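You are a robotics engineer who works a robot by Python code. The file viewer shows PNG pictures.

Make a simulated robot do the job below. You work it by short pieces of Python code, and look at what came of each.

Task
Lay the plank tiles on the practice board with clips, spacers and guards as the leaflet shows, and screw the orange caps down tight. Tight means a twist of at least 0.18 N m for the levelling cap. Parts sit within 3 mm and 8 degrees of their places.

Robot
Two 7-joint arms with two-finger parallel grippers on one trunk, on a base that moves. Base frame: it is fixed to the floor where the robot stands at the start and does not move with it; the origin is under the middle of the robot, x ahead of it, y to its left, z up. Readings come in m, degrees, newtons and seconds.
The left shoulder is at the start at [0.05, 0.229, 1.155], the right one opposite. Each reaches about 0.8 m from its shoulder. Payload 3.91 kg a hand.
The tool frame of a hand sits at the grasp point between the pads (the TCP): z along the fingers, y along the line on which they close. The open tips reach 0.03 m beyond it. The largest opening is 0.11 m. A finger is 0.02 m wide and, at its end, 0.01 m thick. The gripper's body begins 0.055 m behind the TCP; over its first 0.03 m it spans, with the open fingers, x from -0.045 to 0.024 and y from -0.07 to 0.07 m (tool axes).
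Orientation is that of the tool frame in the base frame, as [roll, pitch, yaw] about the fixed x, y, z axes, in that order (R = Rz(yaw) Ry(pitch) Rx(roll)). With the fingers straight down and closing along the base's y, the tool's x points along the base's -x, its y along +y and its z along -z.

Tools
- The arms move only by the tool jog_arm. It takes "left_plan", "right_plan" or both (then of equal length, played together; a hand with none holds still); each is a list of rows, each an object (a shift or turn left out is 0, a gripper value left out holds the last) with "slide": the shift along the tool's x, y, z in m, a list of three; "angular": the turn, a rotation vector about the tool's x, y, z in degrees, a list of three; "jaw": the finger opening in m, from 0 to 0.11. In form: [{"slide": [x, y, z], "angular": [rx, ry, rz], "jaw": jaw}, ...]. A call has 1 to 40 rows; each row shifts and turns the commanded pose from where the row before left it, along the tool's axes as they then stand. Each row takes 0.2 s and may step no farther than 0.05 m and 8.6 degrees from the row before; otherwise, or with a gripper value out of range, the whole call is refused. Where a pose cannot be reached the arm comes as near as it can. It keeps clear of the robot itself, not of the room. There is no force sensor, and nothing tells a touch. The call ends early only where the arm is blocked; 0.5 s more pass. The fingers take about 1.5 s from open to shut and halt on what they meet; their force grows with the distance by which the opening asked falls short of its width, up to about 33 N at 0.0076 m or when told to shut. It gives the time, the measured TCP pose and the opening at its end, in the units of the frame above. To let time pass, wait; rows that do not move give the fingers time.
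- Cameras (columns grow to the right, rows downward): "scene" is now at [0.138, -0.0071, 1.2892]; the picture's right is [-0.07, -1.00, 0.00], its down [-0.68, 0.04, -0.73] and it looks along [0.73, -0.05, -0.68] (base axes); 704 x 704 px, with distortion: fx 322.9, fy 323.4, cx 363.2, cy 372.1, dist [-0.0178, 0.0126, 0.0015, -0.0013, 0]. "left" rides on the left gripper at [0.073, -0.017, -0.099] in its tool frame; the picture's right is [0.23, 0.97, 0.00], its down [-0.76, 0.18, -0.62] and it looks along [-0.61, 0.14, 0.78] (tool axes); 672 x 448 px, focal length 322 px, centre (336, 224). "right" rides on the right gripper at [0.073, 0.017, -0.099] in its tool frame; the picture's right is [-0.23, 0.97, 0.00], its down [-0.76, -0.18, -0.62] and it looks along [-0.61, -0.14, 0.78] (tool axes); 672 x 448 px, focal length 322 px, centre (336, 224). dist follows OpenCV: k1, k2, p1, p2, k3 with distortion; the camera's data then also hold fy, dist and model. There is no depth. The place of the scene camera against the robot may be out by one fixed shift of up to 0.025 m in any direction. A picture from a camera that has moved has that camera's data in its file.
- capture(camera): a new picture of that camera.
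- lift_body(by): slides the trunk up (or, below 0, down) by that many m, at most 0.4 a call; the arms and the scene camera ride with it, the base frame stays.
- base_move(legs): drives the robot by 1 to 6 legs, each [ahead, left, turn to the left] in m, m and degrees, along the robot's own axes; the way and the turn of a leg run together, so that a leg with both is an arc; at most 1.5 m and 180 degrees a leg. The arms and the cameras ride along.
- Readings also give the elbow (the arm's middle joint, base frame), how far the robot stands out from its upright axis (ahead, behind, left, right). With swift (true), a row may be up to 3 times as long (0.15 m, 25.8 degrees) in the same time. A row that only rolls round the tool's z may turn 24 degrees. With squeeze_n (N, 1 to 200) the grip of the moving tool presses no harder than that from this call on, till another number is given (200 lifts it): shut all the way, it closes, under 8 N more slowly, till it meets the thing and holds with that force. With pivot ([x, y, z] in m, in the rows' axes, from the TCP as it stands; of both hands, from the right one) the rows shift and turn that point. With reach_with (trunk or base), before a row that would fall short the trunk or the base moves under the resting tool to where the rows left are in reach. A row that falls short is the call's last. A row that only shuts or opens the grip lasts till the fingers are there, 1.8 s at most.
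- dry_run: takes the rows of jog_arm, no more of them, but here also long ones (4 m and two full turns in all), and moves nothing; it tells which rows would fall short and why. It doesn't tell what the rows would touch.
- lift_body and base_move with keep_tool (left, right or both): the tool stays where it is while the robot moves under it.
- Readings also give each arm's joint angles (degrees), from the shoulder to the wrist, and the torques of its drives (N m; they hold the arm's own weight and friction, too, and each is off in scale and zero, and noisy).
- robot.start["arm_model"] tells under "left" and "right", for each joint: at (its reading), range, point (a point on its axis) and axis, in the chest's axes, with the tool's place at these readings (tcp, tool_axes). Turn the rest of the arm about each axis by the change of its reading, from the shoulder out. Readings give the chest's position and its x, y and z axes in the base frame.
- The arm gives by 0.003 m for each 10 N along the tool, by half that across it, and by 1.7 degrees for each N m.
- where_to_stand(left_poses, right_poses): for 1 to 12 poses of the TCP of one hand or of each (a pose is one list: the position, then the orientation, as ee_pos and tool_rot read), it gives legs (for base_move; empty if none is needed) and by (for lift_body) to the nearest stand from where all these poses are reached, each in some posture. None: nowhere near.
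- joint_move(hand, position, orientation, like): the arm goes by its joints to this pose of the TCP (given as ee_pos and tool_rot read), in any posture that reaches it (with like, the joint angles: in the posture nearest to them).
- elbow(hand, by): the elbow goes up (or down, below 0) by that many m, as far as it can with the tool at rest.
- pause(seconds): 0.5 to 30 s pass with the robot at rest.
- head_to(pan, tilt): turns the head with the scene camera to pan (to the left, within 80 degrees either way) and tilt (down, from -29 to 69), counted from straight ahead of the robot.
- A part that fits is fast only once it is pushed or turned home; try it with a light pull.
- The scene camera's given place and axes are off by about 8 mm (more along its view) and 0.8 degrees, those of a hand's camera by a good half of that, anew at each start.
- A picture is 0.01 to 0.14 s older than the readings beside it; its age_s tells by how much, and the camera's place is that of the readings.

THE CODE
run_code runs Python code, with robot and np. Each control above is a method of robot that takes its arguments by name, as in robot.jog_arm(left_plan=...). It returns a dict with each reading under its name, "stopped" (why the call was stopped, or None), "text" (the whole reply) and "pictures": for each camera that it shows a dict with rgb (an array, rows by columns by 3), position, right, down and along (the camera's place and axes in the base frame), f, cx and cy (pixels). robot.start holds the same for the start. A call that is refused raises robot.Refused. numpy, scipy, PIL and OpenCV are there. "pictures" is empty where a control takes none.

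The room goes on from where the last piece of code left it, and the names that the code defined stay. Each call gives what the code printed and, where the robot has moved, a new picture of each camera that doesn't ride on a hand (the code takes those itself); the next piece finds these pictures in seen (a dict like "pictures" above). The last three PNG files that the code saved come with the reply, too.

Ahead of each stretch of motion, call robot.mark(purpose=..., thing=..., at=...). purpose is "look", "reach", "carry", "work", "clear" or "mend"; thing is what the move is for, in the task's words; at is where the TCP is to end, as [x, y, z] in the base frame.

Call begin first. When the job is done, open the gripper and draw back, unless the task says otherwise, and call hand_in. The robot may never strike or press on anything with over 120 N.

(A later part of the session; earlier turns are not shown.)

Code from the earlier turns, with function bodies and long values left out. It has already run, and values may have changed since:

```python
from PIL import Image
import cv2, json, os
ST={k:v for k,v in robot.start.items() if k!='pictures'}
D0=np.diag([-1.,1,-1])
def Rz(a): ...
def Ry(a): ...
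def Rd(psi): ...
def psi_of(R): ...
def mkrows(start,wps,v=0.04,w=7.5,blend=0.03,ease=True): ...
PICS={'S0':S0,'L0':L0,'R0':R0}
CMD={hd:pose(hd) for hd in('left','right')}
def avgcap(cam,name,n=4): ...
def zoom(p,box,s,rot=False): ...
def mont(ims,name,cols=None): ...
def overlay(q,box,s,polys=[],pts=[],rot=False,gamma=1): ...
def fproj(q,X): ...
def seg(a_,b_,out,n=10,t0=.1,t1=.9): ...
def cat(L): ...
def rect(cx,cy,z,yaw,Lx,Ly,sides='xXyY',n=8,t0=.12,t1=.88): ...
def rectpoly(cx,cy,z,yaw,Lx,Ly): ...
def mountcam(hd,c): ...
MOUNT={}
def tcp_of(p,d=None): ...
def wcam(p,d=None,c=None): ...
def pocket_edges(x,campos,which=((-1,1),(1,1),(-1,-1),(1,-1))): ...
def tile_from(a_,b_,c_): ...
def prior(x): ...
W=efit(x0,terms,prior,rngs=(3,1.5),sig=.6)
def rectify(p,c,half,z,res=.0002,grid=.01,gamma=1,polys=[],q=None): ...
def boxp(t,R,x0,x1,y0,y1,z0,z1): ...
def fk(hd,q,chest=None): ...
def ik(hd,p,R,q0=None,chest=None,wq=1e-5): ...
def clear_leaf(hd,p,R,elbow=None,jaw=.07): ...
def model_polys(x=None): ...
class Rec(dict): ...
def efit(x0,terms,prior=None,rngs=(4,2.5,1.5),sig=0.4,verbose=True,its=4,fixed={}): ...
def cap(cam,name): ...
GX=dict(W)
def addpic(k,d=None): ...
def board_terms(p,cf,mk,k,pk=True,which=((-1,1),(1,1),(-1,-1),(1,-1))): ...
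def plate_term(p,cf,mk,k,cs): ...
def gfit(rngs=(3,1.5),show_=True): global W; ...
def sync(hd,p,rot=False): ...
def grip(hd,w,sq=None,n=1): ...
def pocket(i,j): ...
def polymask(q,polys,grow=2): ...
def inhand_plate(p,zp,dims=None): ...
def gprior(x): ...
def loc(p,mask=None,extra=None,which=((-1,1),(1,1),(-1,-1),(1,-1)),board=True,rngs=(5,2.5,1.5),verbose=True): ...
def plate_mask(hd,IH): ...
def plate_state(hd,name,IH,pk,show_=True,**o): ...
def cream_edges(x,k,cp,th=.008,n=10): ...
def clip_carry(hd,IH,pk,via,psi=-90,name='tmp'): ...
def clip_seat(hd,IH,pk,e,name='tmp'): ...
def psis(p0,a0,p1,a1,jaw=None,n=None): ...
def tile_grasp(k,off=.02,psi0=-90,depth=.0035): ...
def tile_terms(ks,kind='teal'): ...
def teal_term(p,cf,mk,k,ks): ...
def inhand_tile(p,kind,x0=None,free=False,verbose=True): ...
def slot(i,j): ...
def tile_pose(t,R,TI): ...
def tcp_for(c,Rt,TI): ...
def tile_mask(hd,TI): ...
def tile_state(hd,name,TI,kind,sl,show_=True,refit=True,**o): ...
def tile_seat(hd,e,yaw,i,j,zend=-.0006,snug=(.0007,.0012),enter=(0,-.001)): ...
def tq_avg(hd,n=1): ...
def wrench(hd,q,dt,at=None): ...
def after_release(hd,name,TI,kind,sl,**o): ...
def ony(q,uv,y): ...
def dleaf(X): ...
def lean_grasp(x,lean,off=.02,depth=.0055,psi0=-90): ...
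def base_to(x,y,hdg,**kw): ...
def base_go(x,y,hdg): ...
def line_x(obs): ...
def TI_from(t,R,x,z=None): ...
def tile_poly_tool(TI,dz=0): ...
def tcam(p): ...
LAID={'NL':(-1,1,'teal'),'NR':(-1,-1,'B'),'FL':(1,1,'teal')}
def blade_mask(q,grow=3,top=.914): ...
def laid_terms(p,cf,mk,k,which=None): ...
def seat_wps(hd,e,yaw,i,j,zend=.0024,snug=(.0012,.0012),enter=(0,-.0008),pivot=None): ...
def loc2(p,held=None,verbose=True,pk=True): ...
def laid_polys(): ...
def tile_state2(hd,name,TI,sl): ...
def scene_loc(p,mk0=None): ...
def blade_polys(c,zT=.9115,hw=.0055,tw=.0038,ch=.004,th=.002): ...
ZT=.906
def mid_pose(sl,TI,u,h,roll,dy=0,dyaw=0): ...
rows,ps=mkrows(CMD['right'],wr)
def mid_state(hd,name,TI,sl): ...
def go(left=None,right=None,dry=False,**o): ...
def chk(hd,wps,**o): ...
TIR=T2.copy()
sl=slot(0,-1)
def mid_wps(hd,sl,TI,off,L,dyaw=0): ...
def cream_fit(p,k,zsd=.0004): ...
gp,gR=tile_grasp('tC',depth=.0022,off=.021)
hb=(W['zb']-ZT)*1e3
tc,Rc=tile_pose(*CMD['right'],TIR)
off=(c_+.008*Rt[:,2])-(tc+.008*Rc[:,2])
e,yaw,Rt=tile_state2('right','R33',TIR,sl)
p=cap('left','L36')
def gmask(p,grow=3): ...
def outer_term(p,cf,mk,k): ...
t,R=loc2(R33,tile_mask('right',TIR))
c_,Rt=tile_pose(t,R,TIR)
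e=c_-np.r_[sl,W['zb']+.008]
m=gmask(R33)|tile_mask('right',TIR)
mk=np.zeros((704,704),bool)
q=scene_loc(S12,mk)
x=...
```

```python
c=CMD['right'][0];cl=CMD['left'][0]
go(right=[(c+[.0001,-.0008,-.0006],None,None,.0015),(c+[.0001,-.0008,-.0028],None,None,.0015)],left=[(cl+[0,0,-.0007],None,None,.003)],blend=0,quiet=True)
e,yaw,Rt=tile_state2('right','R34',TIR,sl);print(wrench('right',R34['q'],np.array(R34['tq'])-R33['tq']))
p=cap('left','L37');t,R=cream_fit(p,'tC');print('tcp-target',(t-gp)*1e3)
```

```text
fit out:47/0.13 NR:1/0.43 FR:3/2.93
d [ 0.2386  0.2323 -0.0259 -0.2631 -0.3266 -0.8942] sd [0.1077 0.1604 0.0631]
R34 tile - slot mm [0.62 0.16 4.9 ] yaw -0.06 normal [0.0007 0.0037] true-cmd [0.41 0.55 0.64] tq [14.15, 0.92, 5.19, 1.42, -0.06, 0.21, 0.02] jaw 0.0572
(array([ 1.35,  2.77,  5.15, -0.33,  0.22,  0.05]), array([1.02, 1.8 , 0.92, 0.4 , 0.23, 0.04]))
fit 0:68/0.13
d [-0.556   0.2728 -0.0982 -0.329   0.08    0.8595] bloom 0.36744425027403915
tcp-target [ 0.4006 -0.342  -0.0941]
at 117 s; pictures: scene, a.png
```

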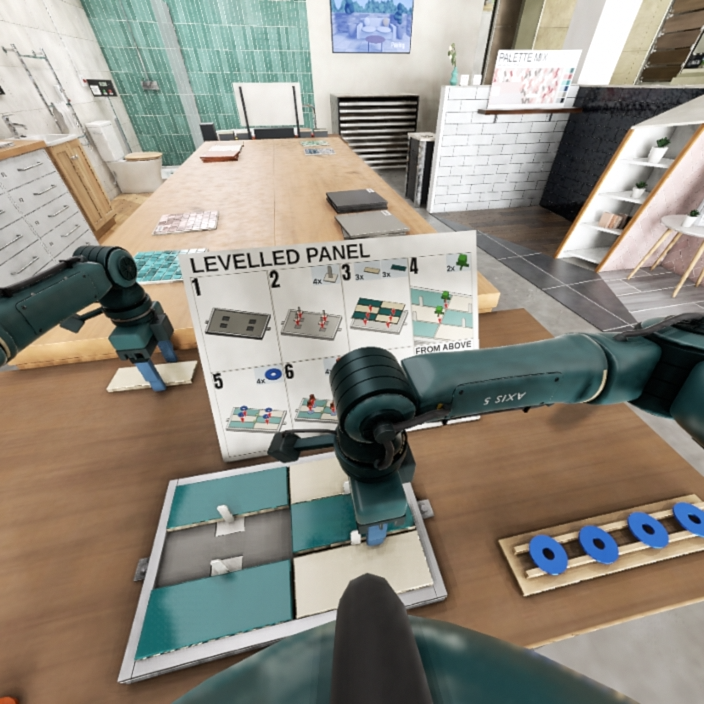

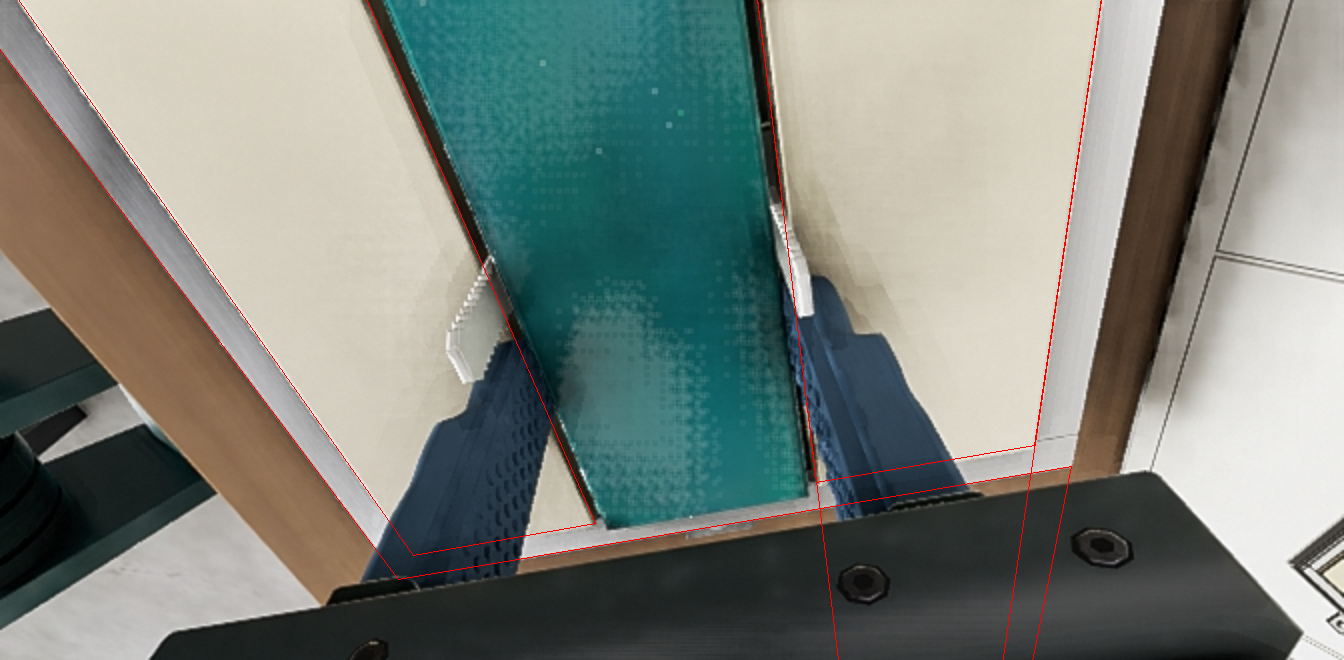

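```python
c=CMD['right'][0]
go(right=[(c+[-.0004,-.0001,.0011],None,None,.003)],left=[(CMD['left'][0],None,0.0)],blend=0,quiet=True)
e,yaw,Rt=tile_state2('right','R35',TIR,sl)
p=cap('left','L38');t,R=cream_fit(p,'tC');TI=TI_from(t,R,W['tC']);TI=inhand_tile(p,'B',TI);print(ST['left_gripper_width'])
if abs(e[0]+.00015)<.0004 and -.0006<e[1]<.0003:
    robot.mark(purpose='clear',thing='plank tile',at=[c[0],c[1]-.002,.96]);grip('right',.066)
    p=cap('right','R36');T2=inhand_tile(p,'teal',TIR+[0,0,.005,0,0,0],free=True);t,R=loc2(p,tile_mask('right',T2));c_,Rt=tile_pose(t,R,T2);print((c_-np.r_[sl,W['zb']+.008])*1e3,psi_of(Rt),Rt[:2,2])
    overlay(wcam(p),(0,0,672,330),2,laid_polys()).save('a.png')
```

```text
fit out:47/0.13 FR:3/0.34
d [ 1.0671  0.3211 -0.0132  0.0597 -1.4865  0.2319] sd [0.089  0.1567 0.0632]
R35 tile - slot mm [-0.24 -0.52  4.9 ] yaw 0.06 normal [-0.0003  0.003 ] true-cmd [ 0.02 -0.02 -0.44] tq [14.87, -0.53, 5.8, 1.91, 0.39, 0.17, 0.09] jaw 0.0572
fit 0:55/0.11
d [-0.9498  0.1565 -0.0863  0.0202 -0.0259  0.6119] bloom 0.3635923741348462
fit 0:67/0.12
tile in hand [22.1093  0.024  26.8405] [-0.1501 -0.2778  0.1031]
0.0573
right jaw 0.0664 t 118.9
fit 0:79/0.16
tile in hand [19.9621 -0.7856 33.6043] [-0.1653  0.6029  0.502 ]
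fit out:46/0.10 NR:6/0.29 FR:6/1.18
d [ 1.2777  0.1892  0.0236  0.6426  0.3228 -0.6584] sd [0.0765 0.1585 0.062 ]
[-0.7521 -2.2153 -0.5451] -90.46711702531557 [-0.0002  0.0121]
at 119 s; pictures: scene, a.png
```

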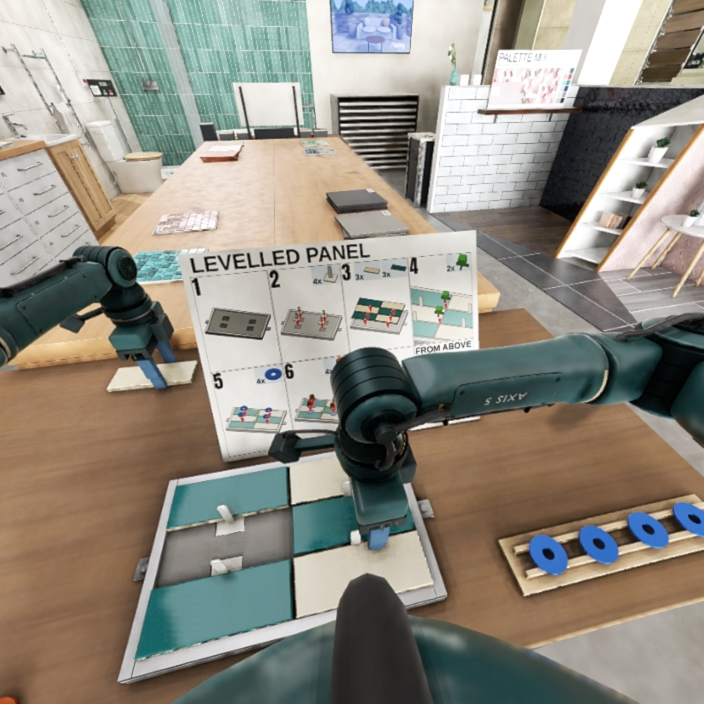

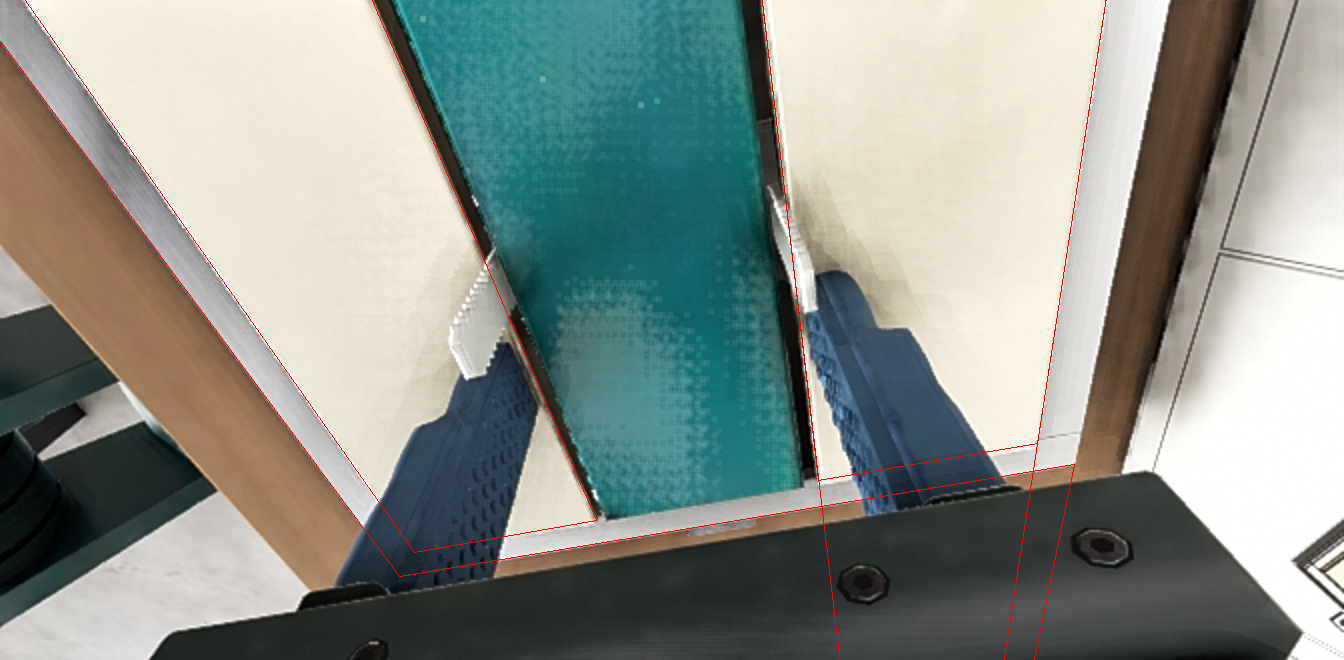

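```python
LAID['MR']=(0,-1,'teal');GX['sMR']=np.r_[slot(0,-1)+[-.0005,-.0006],-.1];W['sMR']=GX['sMR']
from scipy.spatial import ConvexHull
def cube_pts(c,a,z0,z1): return np.r_[rectpoly(c[0],c[1],z0,c[2],2*a,2*a)[:4],rectpoly(c[0],c[1],z1,c[2],2*a,2*a)[:4]]
def hull_edges(q,Pfun,x,n=7,t0=.2,t1=.8):
    P=Pfun(x);uv=fproj(q,P);hv=ConvexHull(uv).vertices;prs=[(hv[i],hv[(i+1)%len(hv)]) for i in range(len(hv))]
    def E(x):
        P=Pfun(x);m=P.mean(0);L=[]
        for i,j in prs:
            T=P[j]-P[i];N=np.cross(T,P[i]-q['position']);N/=np.linalg.norm(N);N*=np.sign(N@(P[i]-m));L.append(seg(P[i],P[j],N,n,t0,t1))
        return cat(L)
    return E
def spacer_polys(c,S,z0=None):
    z0=S['ztab'] if z0 is None else z0;za=z0+S['ha'];zt=za+S['hc'];o=[]
    for z in(za,zt): o.append(rectpoly(c[0],c[1],z,c[2],2*S['a'],2*S['a']))
    for z in(z0,za): o+=[(rectpoly(c[0],c[1],z,c[2],S['span'],S['th']),'yellow'),(rectpoly(c[0],c[1],z,c[2],S['th'],S['span']),'yellow')]
    return o
SP=dict(a=.0072,ztab=.8482,ha=.0075,hc=.0165,span=.027,th=.0022)
x0=dict(gR=np.array([.7672,-.4772,-20]),gL=np.array([.6795,.3555,0]),a=.0072,z0=.856,z1=.872);T=[]
for k,g in(('R4','gR'),('R3','gR'),('R2','gR'),('L22','gL'),('L2','gL'),('L1','gL'),('S2','gL')):
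    p=PICS[k];q=wcam(p);T.append((p,lambda x,q=q:q,hull_edges(q,lambda x,g=g:cube_pts(x[g],x['a'],x['z0'],x['z1']),x0),'green',gmask(p),k))
xs=efit(x0,T,rngs=(4,3,2,1.5));print(xs)
SP.update(a=xs['a'],ha=xs['z0']-.8482,hc=xs['z1']-xs['z0'])
mont([overlay(wcam(L22),(580,75,672,155),7,spacer_polys(xs['gL'],SP)),overlay(wcam(L23),(610,110,672,190),7,spacer_polys(xs['gL'],SP)),overlay(wcam(R4),(400,110,480,190),7,spacer_polys(xs['gR'],SP)),overlay(wcam(R3),(330,120,390,180),9,spacer_polys(xs['gR'],SP))],'a.png',2)
```

```text
fit R4:40/0.22 R3:31/0.23 R2:41/0.11 L22:38/0.28 L2:42/0.30 L1:41/0.38 S2:38/0.21
{'gR': array([  0.7665,  -0.4762, -19.403 ]), 'gL': array([ 0.6814,  0.3562, -0.7304]), 'a': np.float64(0.007688680942925994), 'z0': np.float64(0.8550271343862935), 'z1': np.float64(0.8707294196741504)}
at 119 s; pictures: a.png
```

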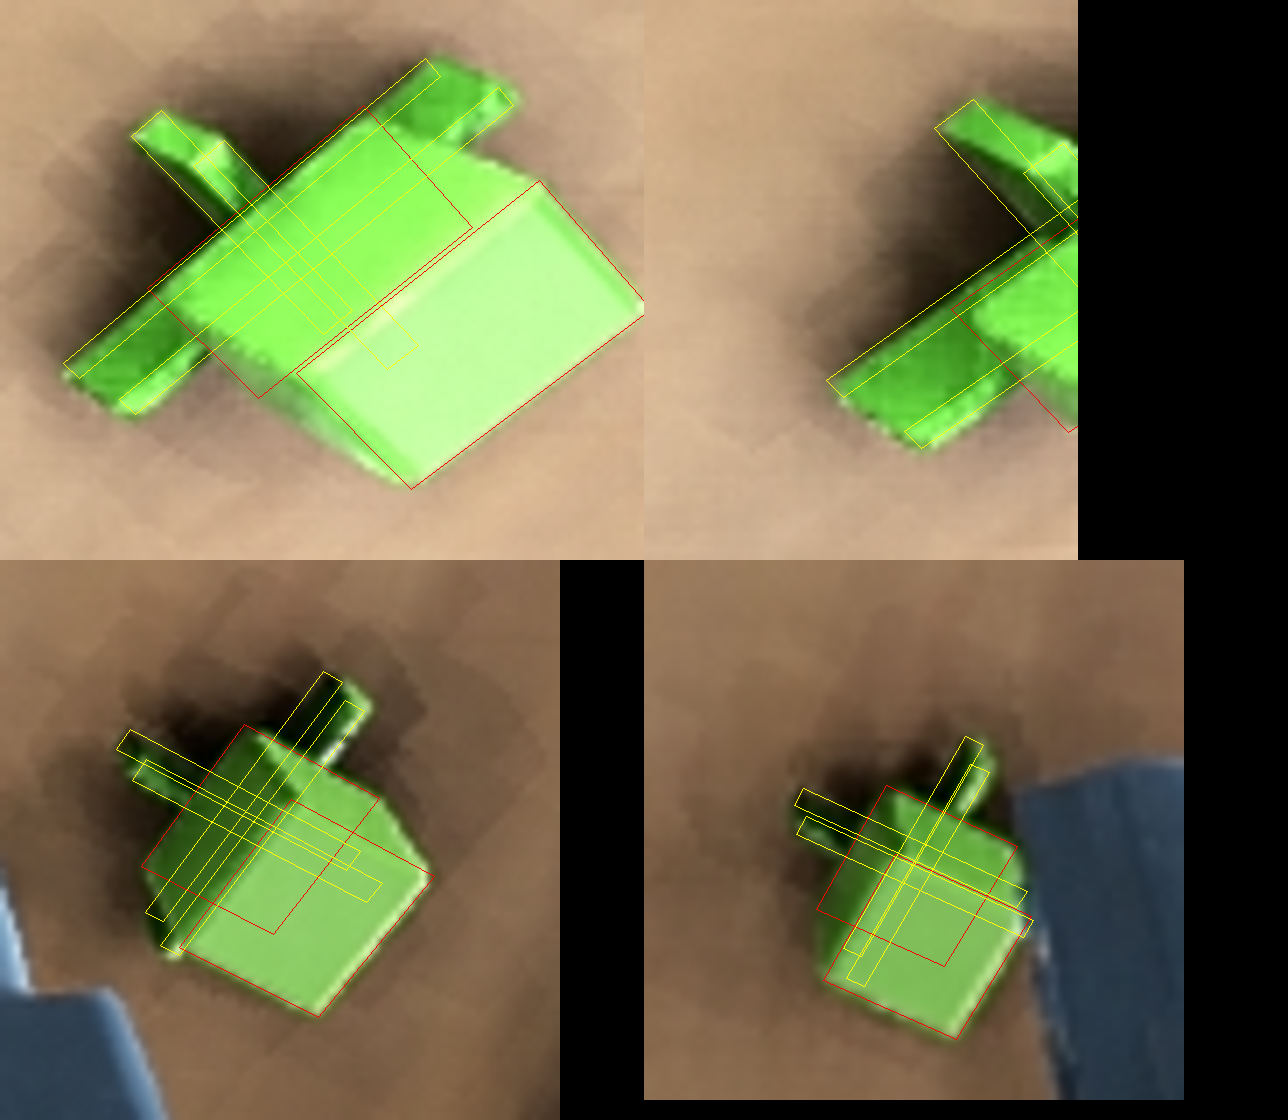

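```python
GS={'R':xs['gR'].copy(),'L':xs['gL'].copy()}
def spacer_grasp(g,psi,lean=0,ztip=.8635):
    R=Rz(psi)@Ry(lean)@D0;return np.r_[g[:2],ztip]-R@[0,0,.03]+R@[0,0,0]-np.r_[(R@[0,0,-.004])[:2],0],R
gpR,gRR=spacer_grasp(GS['R'],GS['R'][2],9);print(gpR,clear_leaf('right',gpR,gRR,jaw=.03),clear_leaf('right',*spacer_grasp(GS['R'],GS['R'][2],0),jaw=.03))
c=CMD['right'][0]
wr=[([c[0],c[1]-.002,.958],None,None,.02),([.60,-.47,.975],Rd(-55),.035),([.69,-.53,.96],Rz(-25)@Ry(6)@D0,None),(gpR+[0,-.004,.032],gRR,None,.03)]
TI[2]=.0272;TI[0]=.0217;TI[3:5]=[-.002,-.002]
sl=slot(0,1);tg,R=mid_pose(sl,TI,.002,.009,7,0);c=CMD['left'][0]
wl=[(c+[-.004,0,.035],None,None,.015),([.66,.15,.962],Ry(-3)@Rd(-91),None,.03),([.56,.08,.965],R,None,.03),(tg+[0,0,.006],R,None,.03),(tg,R,None,.01)]
assert chk('right',wr)>.012 and chk('left',wl)>.012
rows,ps=mkrows(CMD['left'],wl);print('tile clearance',min(dleaf(p_+tile_poly_tool(TI,dz)@R_.T).min() for p_,R_ in ps for dz in(0,.008)))
robot.mark(purpose='carry',thing='plank tile',at=np.r_[sl+[0,-.0217],.904].tolist())
go(left=wl,right=wr)
u,yaw=mid_state('left','L39',TI,sl);inhand_tile(L39,'B',TI,free=True)
p=cap('right','R37');overlay(wcam(p),(240,60,440,260),5,spacer_polys(GS['R'],SP)).save('b.png')
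```

```text
[ 0.7703 -0.4776  0.8931] [0.021 0.026 0.033] [0.005 0.033 0.024]
right 19 rows; leaflet clearance 0.015, ik err 0.0000, joint margin 17 q end [  82.   34.  -81.   58.  -93.   97. -144.]
left 20 rows; leaflet clearance 0.083, ik err 0.0109, joint margin 0 q end [ 96.  44. -99. 143.  82. -86.  17.]
Traceback (most recent call last):
  File "code86", line 11, in <module>
    assert chk('right',wr)>.012 and chk('left',wl)>.012
           ^^^^^^^^^^^^^^^^^^^^^^^^^^^^^^^^^^^^^^^^^^^^
AssertionError
at 119 s; pictures: none, as the robot has not moved
```

```python
tg,R=mid_pose(sl,TI,-.002,.009,-7,0);c=CMD['left'][0]
wl=[(c+[-.004,0,.035],None,None,.015),([.68,.15,.962],Ry(3)@Rd(-91),None,.03),([.585,.07,.965],R,None,.03),(tg+[0,0,.006],R,None,.03),(tg,R,None,.01)]
assert chk('right',wr)>.012 and chk('left',wl+[mid_pose(sl,TI,0,-.038,0,0)+(None,)])>.012
rows,ps=mkrows(CMD['left'],wl);print('tile clearance',min(dleaf(p_+tile_poly_tool(TI,dz)@R_.T).min() for p_,R_ in ps for dz in(0,.008)))
robot.mark(purpose='carry',thing='plank tile',at=np.r_[sl+[0,-.0217],.904].tolist())
go(left=wl,right=wr)
u,yaw=mid_state('left','L39',TI,sl);inhand_tile(L39,'B',TI,free=True)
p=cap('right','R37');overlay(wcam(p),(240,60,440,260),5,spacer_polys(GS['R'],SP)).save('b.png')
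```

```text
right 19 rows; leaflet clearance 0.015, ik err 0.0000, joint margin 17 q end [  82.   34.  -81.   58.  -93.   97. -144.]
left 21 rows; leaflet clearance 0.082, ik err 0.0000, joint margin 7 q end [ 72.  46. -85. 137.  76. -93.   8.]
tile clearance 0.0710903374720739
left p [ 0.552  -0.0288  0.9502] psi -90.2 tiltvec [-0.125  0.004] err mm [0.8 2.3 0.3] rot err [ 0.1  0.1 -0.2] jaw 0.0573 
   q [77.9, 45.8, -80.0, 133.2, 92.0, -96.3, 4.8] tq [8.66, 0.41, 5.5, 1.22, -0.04, 0.18, -0.08] elbow [0.5756, 0.2692, 1.1044]
right p [ 0.7701 -0.4834  0.9247] psi -19.5 tiltvec [-0.153  0.052] err mm [-0.2 -1.8 -0.4] rot err [ 0.   0.3 -0.1] jaw 0.0354 
   q [81.2, 34.1, -80.2, 58.1, -93.6, 97.8, -144.7] tq [21.48, 1.85, 5.84, 1.54, 0.04, 0.05, 0.07] elbow [0.5039, -0.5511, 1.1117]
t 123.2 chest [0.2445, -0.1264, 1.1512]
fit out:30/0.12 NL:13/0.21 NR:3/0.27 FL:14/0.15 FR:2/1.60 MR:1/0.63
d [0.2511 0.4403 0.0359 0.2345 0.4547 0.8064] sd [0.1731 0.2083 0.0696]
L39 tile - slot mm [-0.41  3.05 51.88] yaw -0.15 normal [-0.1231  0.0025] true-cmd [0.59 2.98 0.78] tq [8.66, 0.41, 5.5, 1.22, -0.04, 0.18, -0.08] jaw 0.0573
bottom centre u,dy,h mm [-1.39  3.07  9.83] roll -7.1
fit 0:51/0.10
tile in hand [21.929   0.0888 26.8945] [-0.2996 -0.1662 -0.0074]
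at 123 s; pictures: scene, a.png, b.png
```

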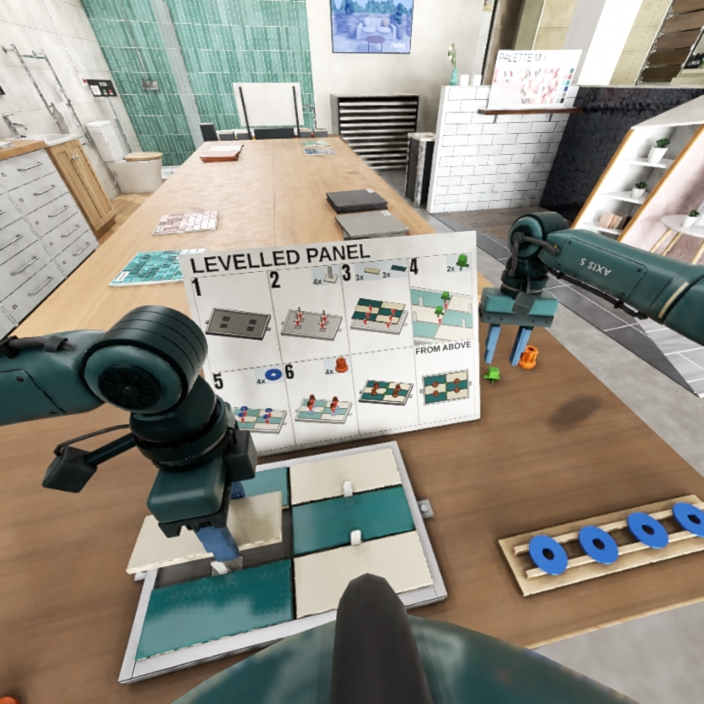

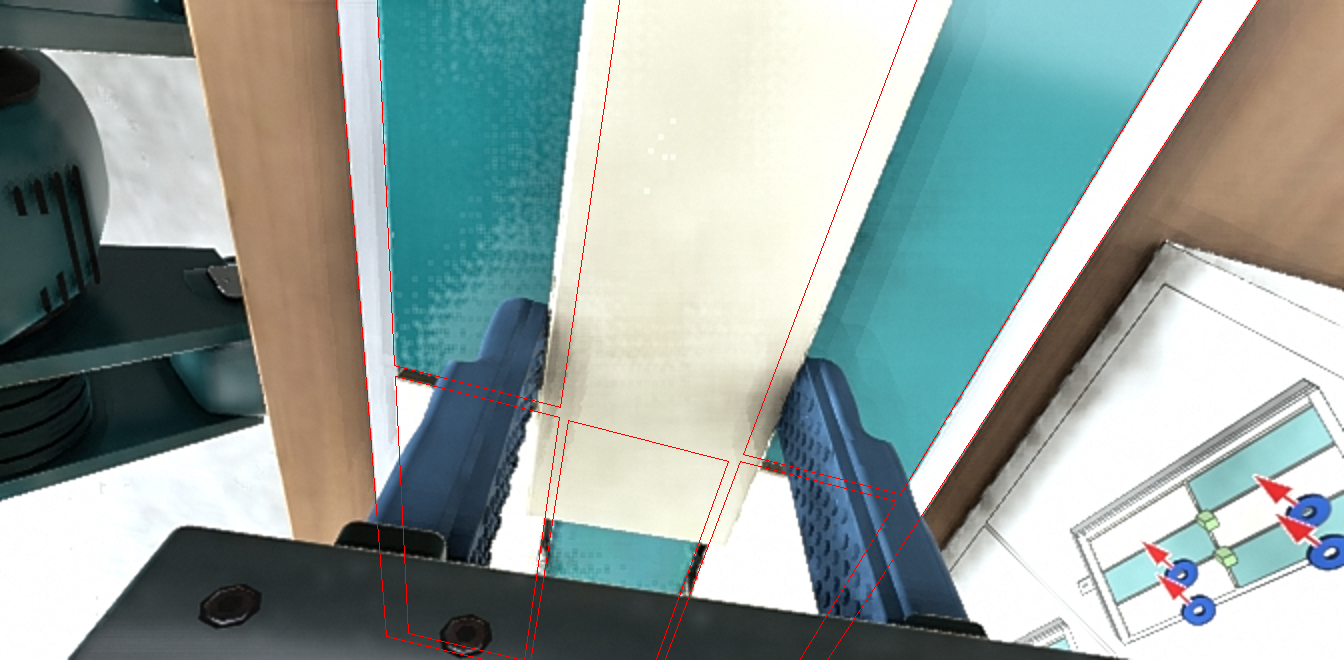

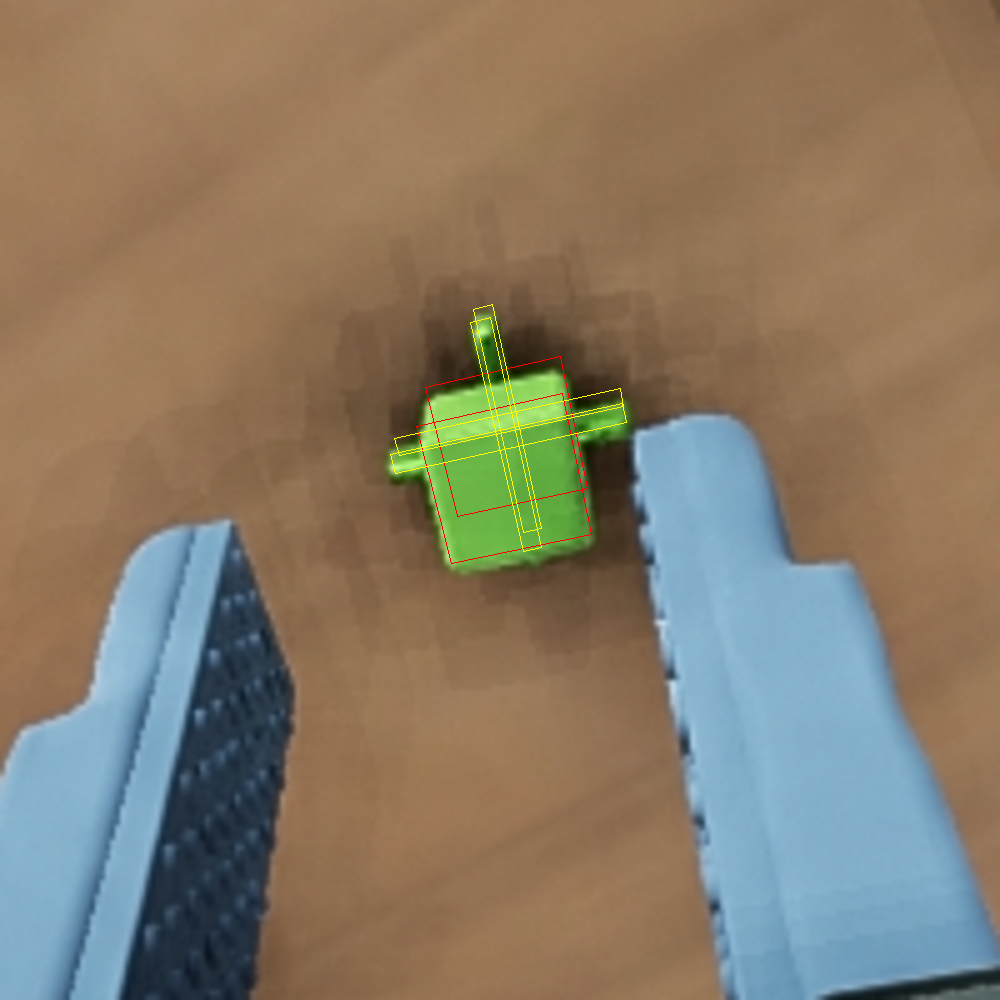

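```python
import inspect
print(sl,TI)
u,yaw=mid_state('left','L40',TI,sl)
p=cap('scene','S20');Image.fromarray(p['rgb']).resize((1408,1408),Image.BICUBIC).save('b.png')
print(ST.keys())
```

```text
[ 0.5488 -0.0093] [ 0.0217  0.      0.0272 -0.002  -0.002   0.0018]
fit out:30/0.14 NL:13/0.27 NR:3/0.31 FL:14/0.21 FR:2/1.68 MR:1/0.67
d [0.2567 0.3445 0.0042 0.7255 0.6471 0.5072] sd [0.1735 0.2071 0.0702]
L40 tile - slot mm [-0.4   2.97 51.86] yaw -0.17 normal [-0.1233  0.003 ] true-cmd [0.6  2.89 0.75] tq [8.66, 0.41, 5.5, 1.22, -0.04, 0.18, -0.08] jaw 0.0573
bottom centre u,dy,h mm [-1.39  2.99  9.81] roll -7.1
dict_keys(['stopped', 'text', 'time_s', 'left_ee_pos', 'left_tool_rot', 'left_gripper_width', 'left_joint angles', 'left_joint torques', 'left_elbow', 'right_ee_pos', 'right_tool_rot', 'right_gripper_width', 'right_joint angles', 'right_joint torques', 'right_elbow', 'trunk travel left (down, up)', 'robot x, y, heading', 'stands out', 'chest position', 'chest axes', 'head pan, tilt', 'arm_model', "left joints allow a turn about the tool's z of", "right joints allow a turn about the tool's z of", 'stopped in leg 1', 'right hand out of reach, approached as far as the arm can'])
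at 123 s; pictures: a.png, b.png
```

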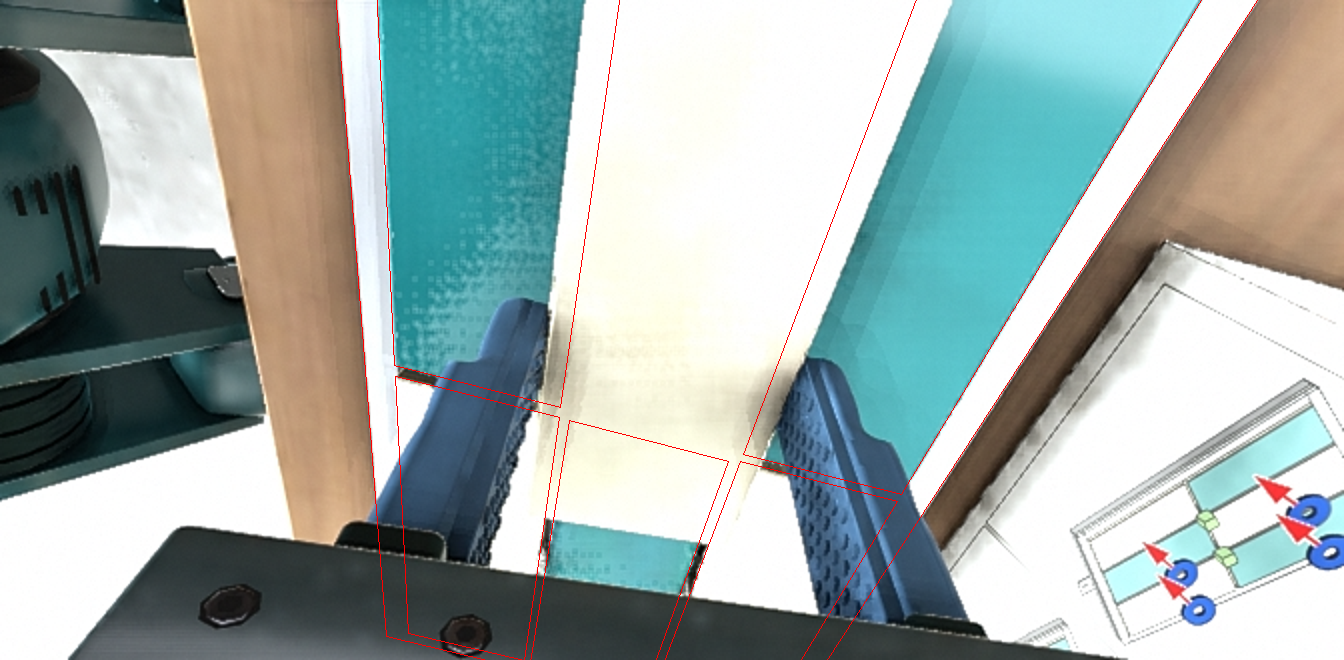

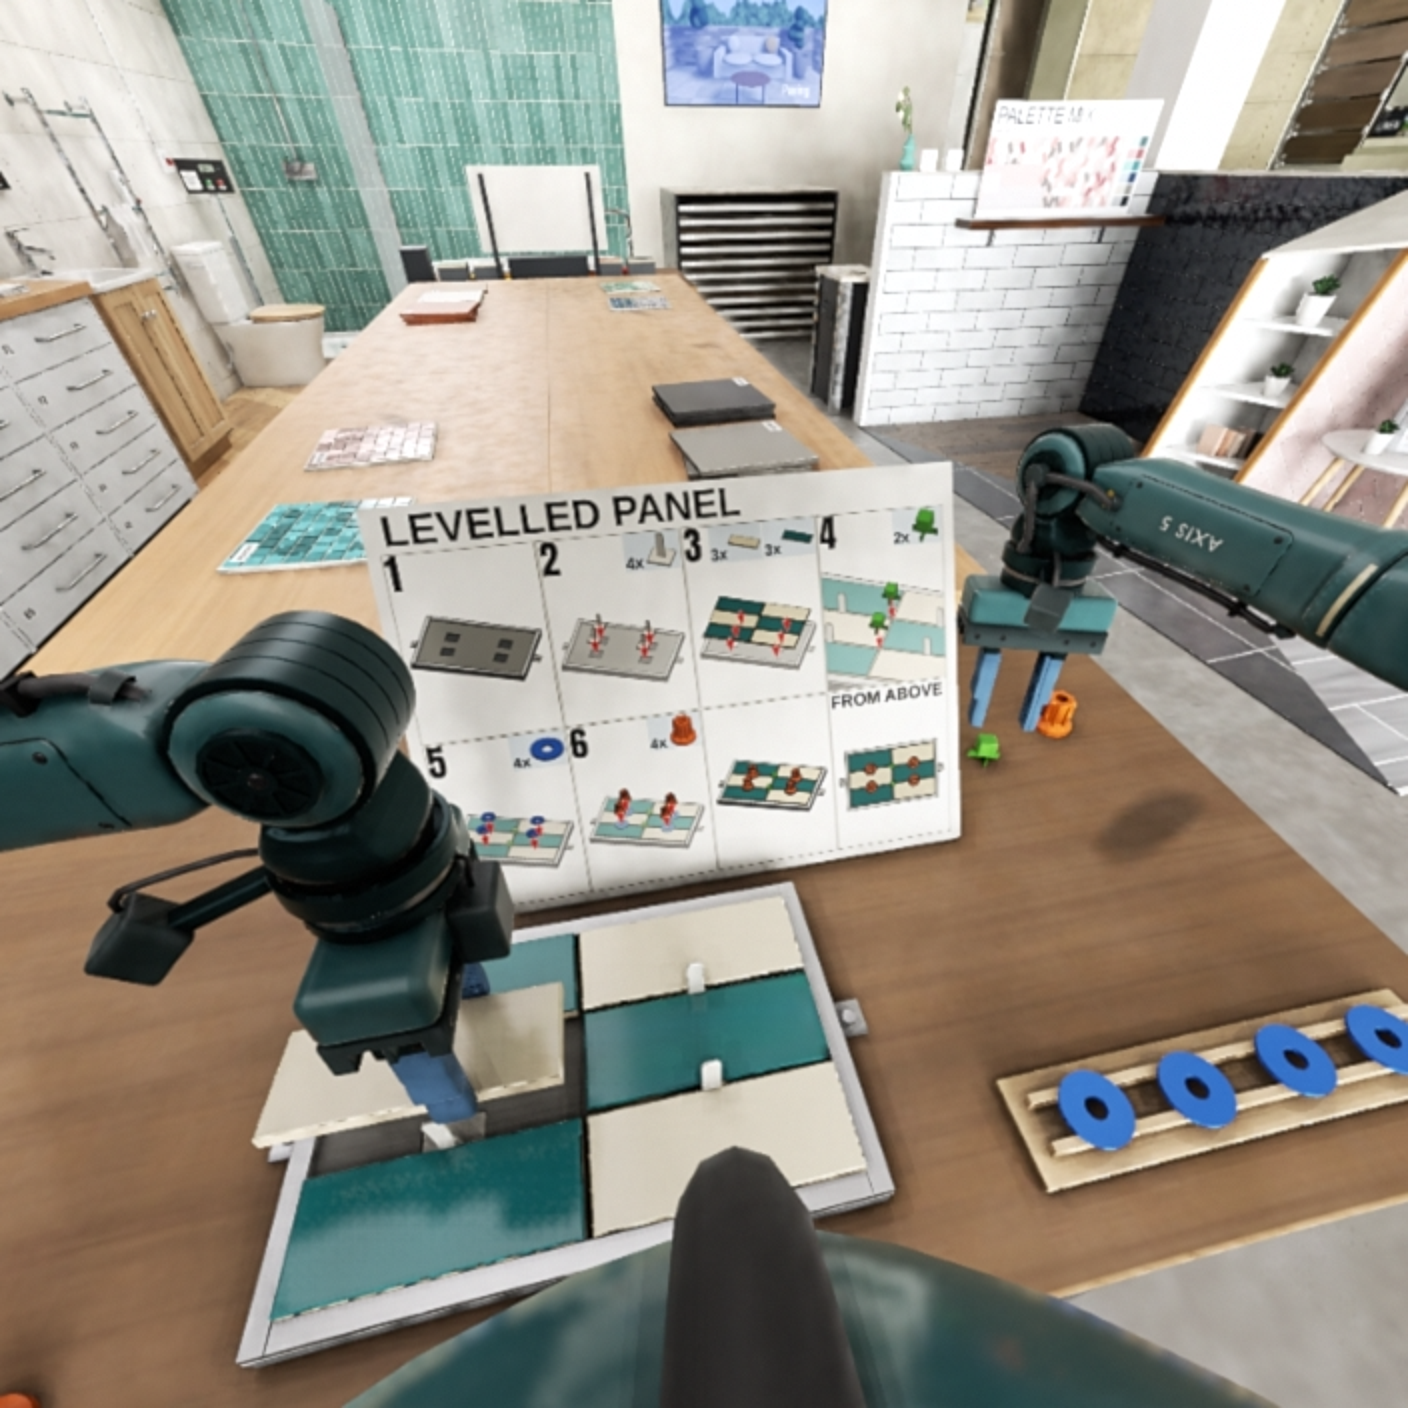

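```python
t,R=tcp_of(L40); c_,Rt=tile_pose(t,R,TI); tc,Rc=tile_pose(*CMD['left'],TI); off=(c_+.008*Rt[:,2])-(tc+.008*Rc[:,2]);print(off)
wp=mid_wps('left',sl,TI,off,[(-1.8,1,-7,0,.004),(+.4,0,-7,0,.0015),(+.4,-6.5,-7,0,.0025)])
print(chk('left',wp,blend=0))
robot.mark(purpose='carry',thing='cream tile',at=[float(v) for v in wp[-1][0]])
go(left=wp,blend=0)
u,yaw=mid_state('left','L41',TI,sl)
```

```text
[0.0006 0.003  0.0008]
left 8 rows; leaflet clearance 0.091, ik err 0.0000, joint margin 11 q end [ 76.  45. -82. 132.  89. -95.   5.]
0.091
left p [ 0.5533 -0.0313  0.9335] psi -90.2 tiltvec [-0.125  0.004] err mm [ 0.4  2.8 -0.1] rot err [ 0.1  0.1 -0.2] jaw 0.0573 
   q [76.0, 45.4, -81.6, 132.5, 88.9, -95.1, 4.3] tq [8.89, 1.1, 5.38, 1.42, 0.03, 0.07, -0.17] elbow [0.5751, 0.2676, 1.0984]
t 125.0 chest [0.2446, -0.1266, 1.1512]
fit out:30/0.08 NL:14/0.12 NR:5/0.14 FL:14/0.15 FR:3/1.16 MR:3/0.21
d [-0.3762  0.8497  0.3647  0.3272  0.5594  1.2085] sd [0.1435 0.1731 0.0608]
L41 tile - slot mm [ 0.84  0.45 35.76] yaw -0.18 normal [-0.1239  0.0025] true-cmd [0.06 3.38 0.97] tq [8.89, 1.1, 5.38, 1.42, 0.03, 0.07, -0.17] jaw 0.0573
bottom centre u,dy,h mm [-0.15  0.48 -6.29] roll -7.1
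at 125 s; pictures: scene, a.png
```

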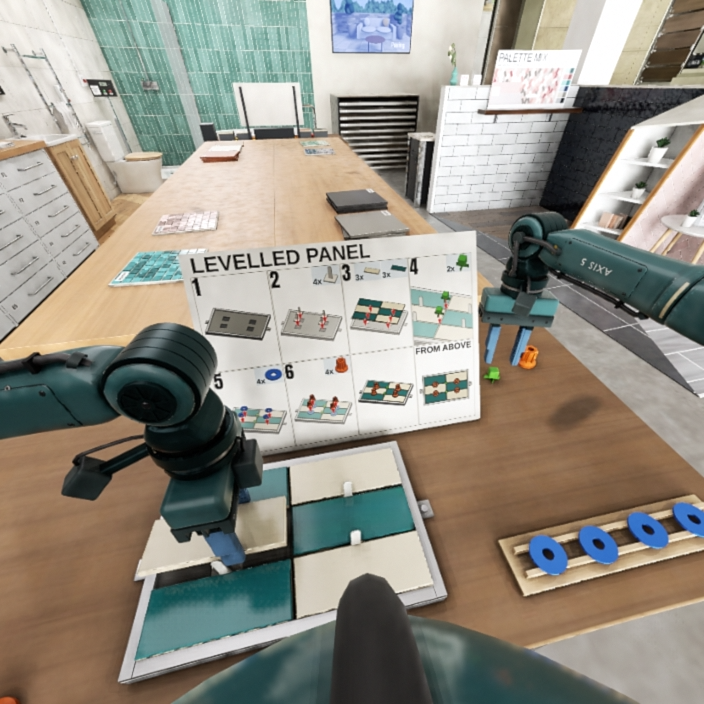

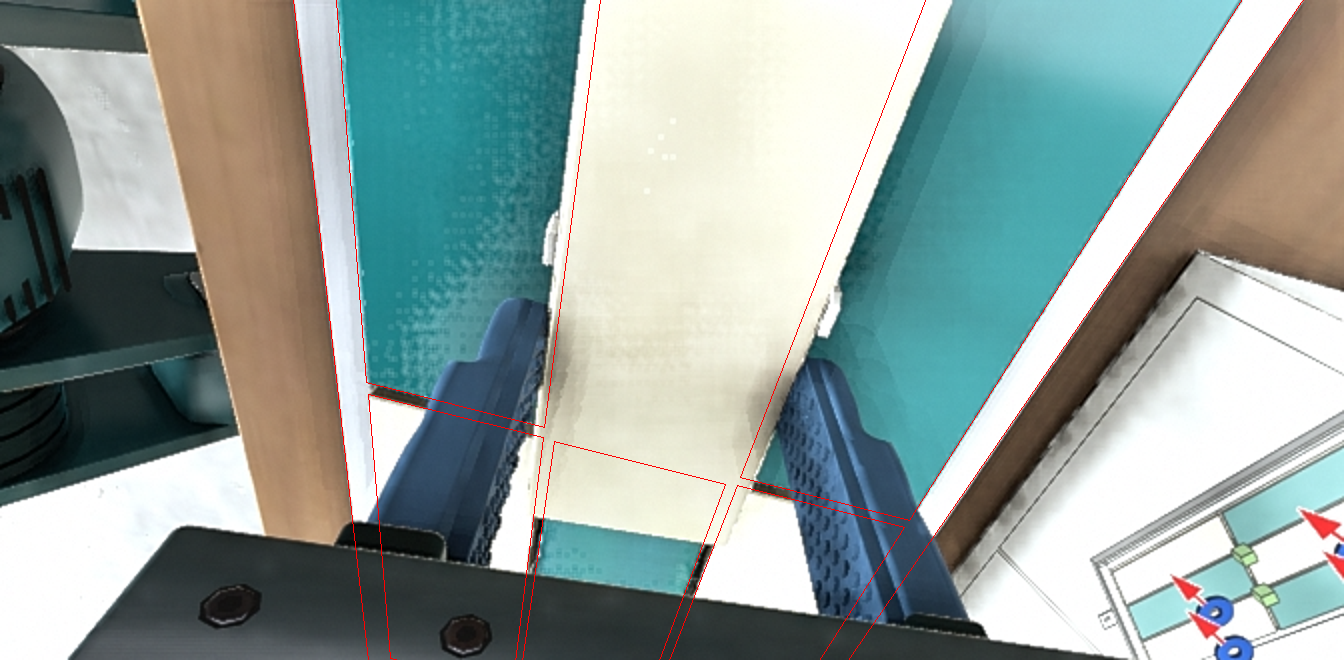

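```python
t,R=tcp_of(L41); c_,Rt=tile_pose(t,R,TI); tc,Rc=tile_pose(*CMD['left'],TI); off=(c_+.008*Rt[:,2])-(tc+.008*Rc[:,2]);print(off)
hb=(W['zb']-ZT)*1e3
wp=mid_wps('left',sl,TI,off,[(-.2,-18,0,.1,.004),(-.2,hb+7.5,0,.1,.005)],dyaw=.1)
print(chk('left',wp,blend=0,w=2.5))
robot.mark(purpose='carry',thing='cream tile',at=[float(v) for v in wp[-1][0]])
go(left=wp,blend=0,w=2.5)
e,yaw,Rt=tile_state2('left','L42',TI,sl)
```

```text
[0.0001 0.0035 0.001 ]
left 8 rows; leaflet clearance 0.082, ik err 0.0000, joint margin 7 q end [ 73.  45. -86. 136.  76. -93.   9.]
0.082
left p [ 0.5486 -0.0323  0.9064] psi -90.3 tiltvec [-0.002  0.002] err mm [-0.1  2.2  0.9] rot err [-0.  -0.  -0.4] jaw 0.0573 
   q [73.0, 45.2, -85.9, 136.5, 76.2, -93.2, 8.2] tq [8.34, 0.97, 5.34, 1.99, -0.15, 0.11, -0.14] elbow [0.5741, 0.2685, 1.0825]
t 127.0 chest [0.2446, -0.1266, 1.1512]
fit out:27/0.08 NL:19/0.66 NR:7/0.22 FL:17/0.20 FR:6/1.07 MR:4/0.43
d [ 0.7029  0.7329 -0.1467  0.2072  2.3474  1.2639] sd [0.0882 0.1315 0.0462]
L42 tile - slot mm [ 0.17 -0.05  6.71] yaw -0.14 normal [-0.0034  0.0007] true-cmd [0.43 3.29 0.22] tq [8.34, 0.97, 5.34, 1.99, -0.15, 0.11, -0.14] jaw 0.0573
at 127 s; pictures: scene, a.png
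```

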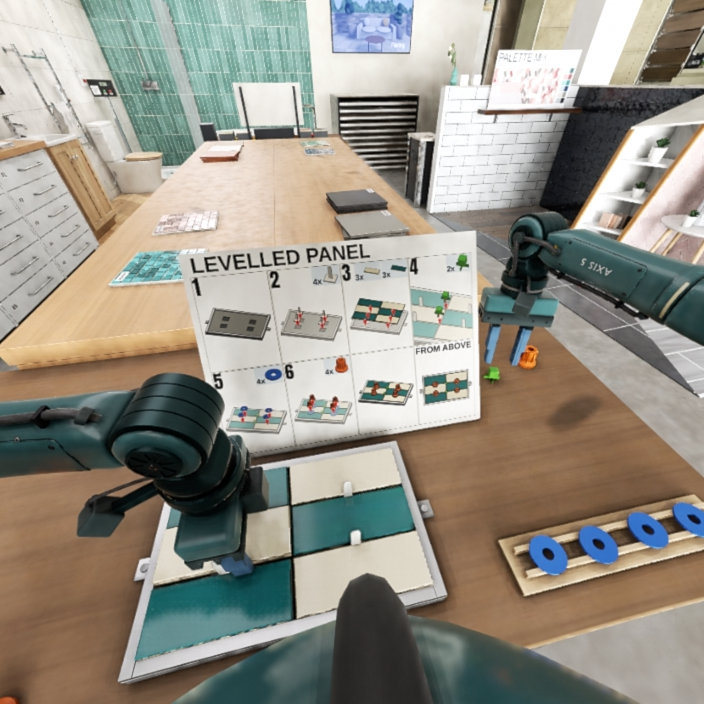

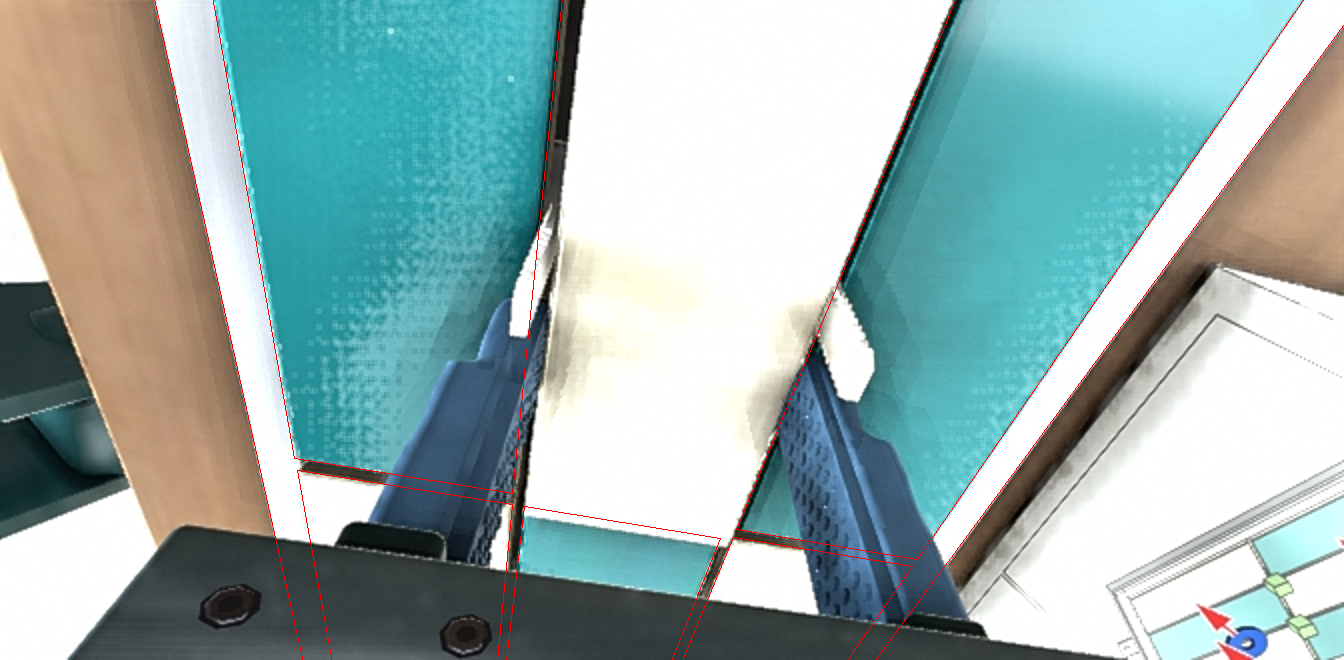

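```python
c=CMD['left'][0]+np.array([-.0005,.0003,-.0012])
robot.mark(purpose='carry',thing='cream tile',at=[float(v) for v in c])
go(left=[(c,None,None)])
e,yaw,Rt=tile_state2('left','L43',TI,sl)
```

```text
left p [ 0.5484 -0.0322  0.9048] psi -90.3 tiltvec [-0.002  0.002] err mm [0.2 2.  0.5] rot err [-0.  -0.  -0.4] jaw 0.0573 
   q [72.9, 45.2, -86.0, 136.7, 76.1, -93.2, 8.3] tq [8.21, 1.56, 5.3, 2.47, -0.15, 0.12, -0.08] elbow [0.5734, 0.2671, 1.0859]
t 127.5 chest [0.2446, -0.1266, 1.1512]
fit out:26/0.14 NL:18/0.29 NR:7/0.11 FL:17/0.19 FR:4/0.90 MR:4/0.37
d [ 0.074   0.9778  0.0245 -0.6338  1.8809  1.0435] sd [0.0857 0.1349 0.046 ]
L43 tile - slot mm [-0.71  0.02  6.16] yaw -0.18 normal [-0.0024 -0.0001] true-cmd [0.01 3.09 0.89] tq [8.21, 1.56, 5.3, 2.47, -0.15, 0.12, -0.08] jaw 0.0573
at 128 s; pictures: scene, a.png
```

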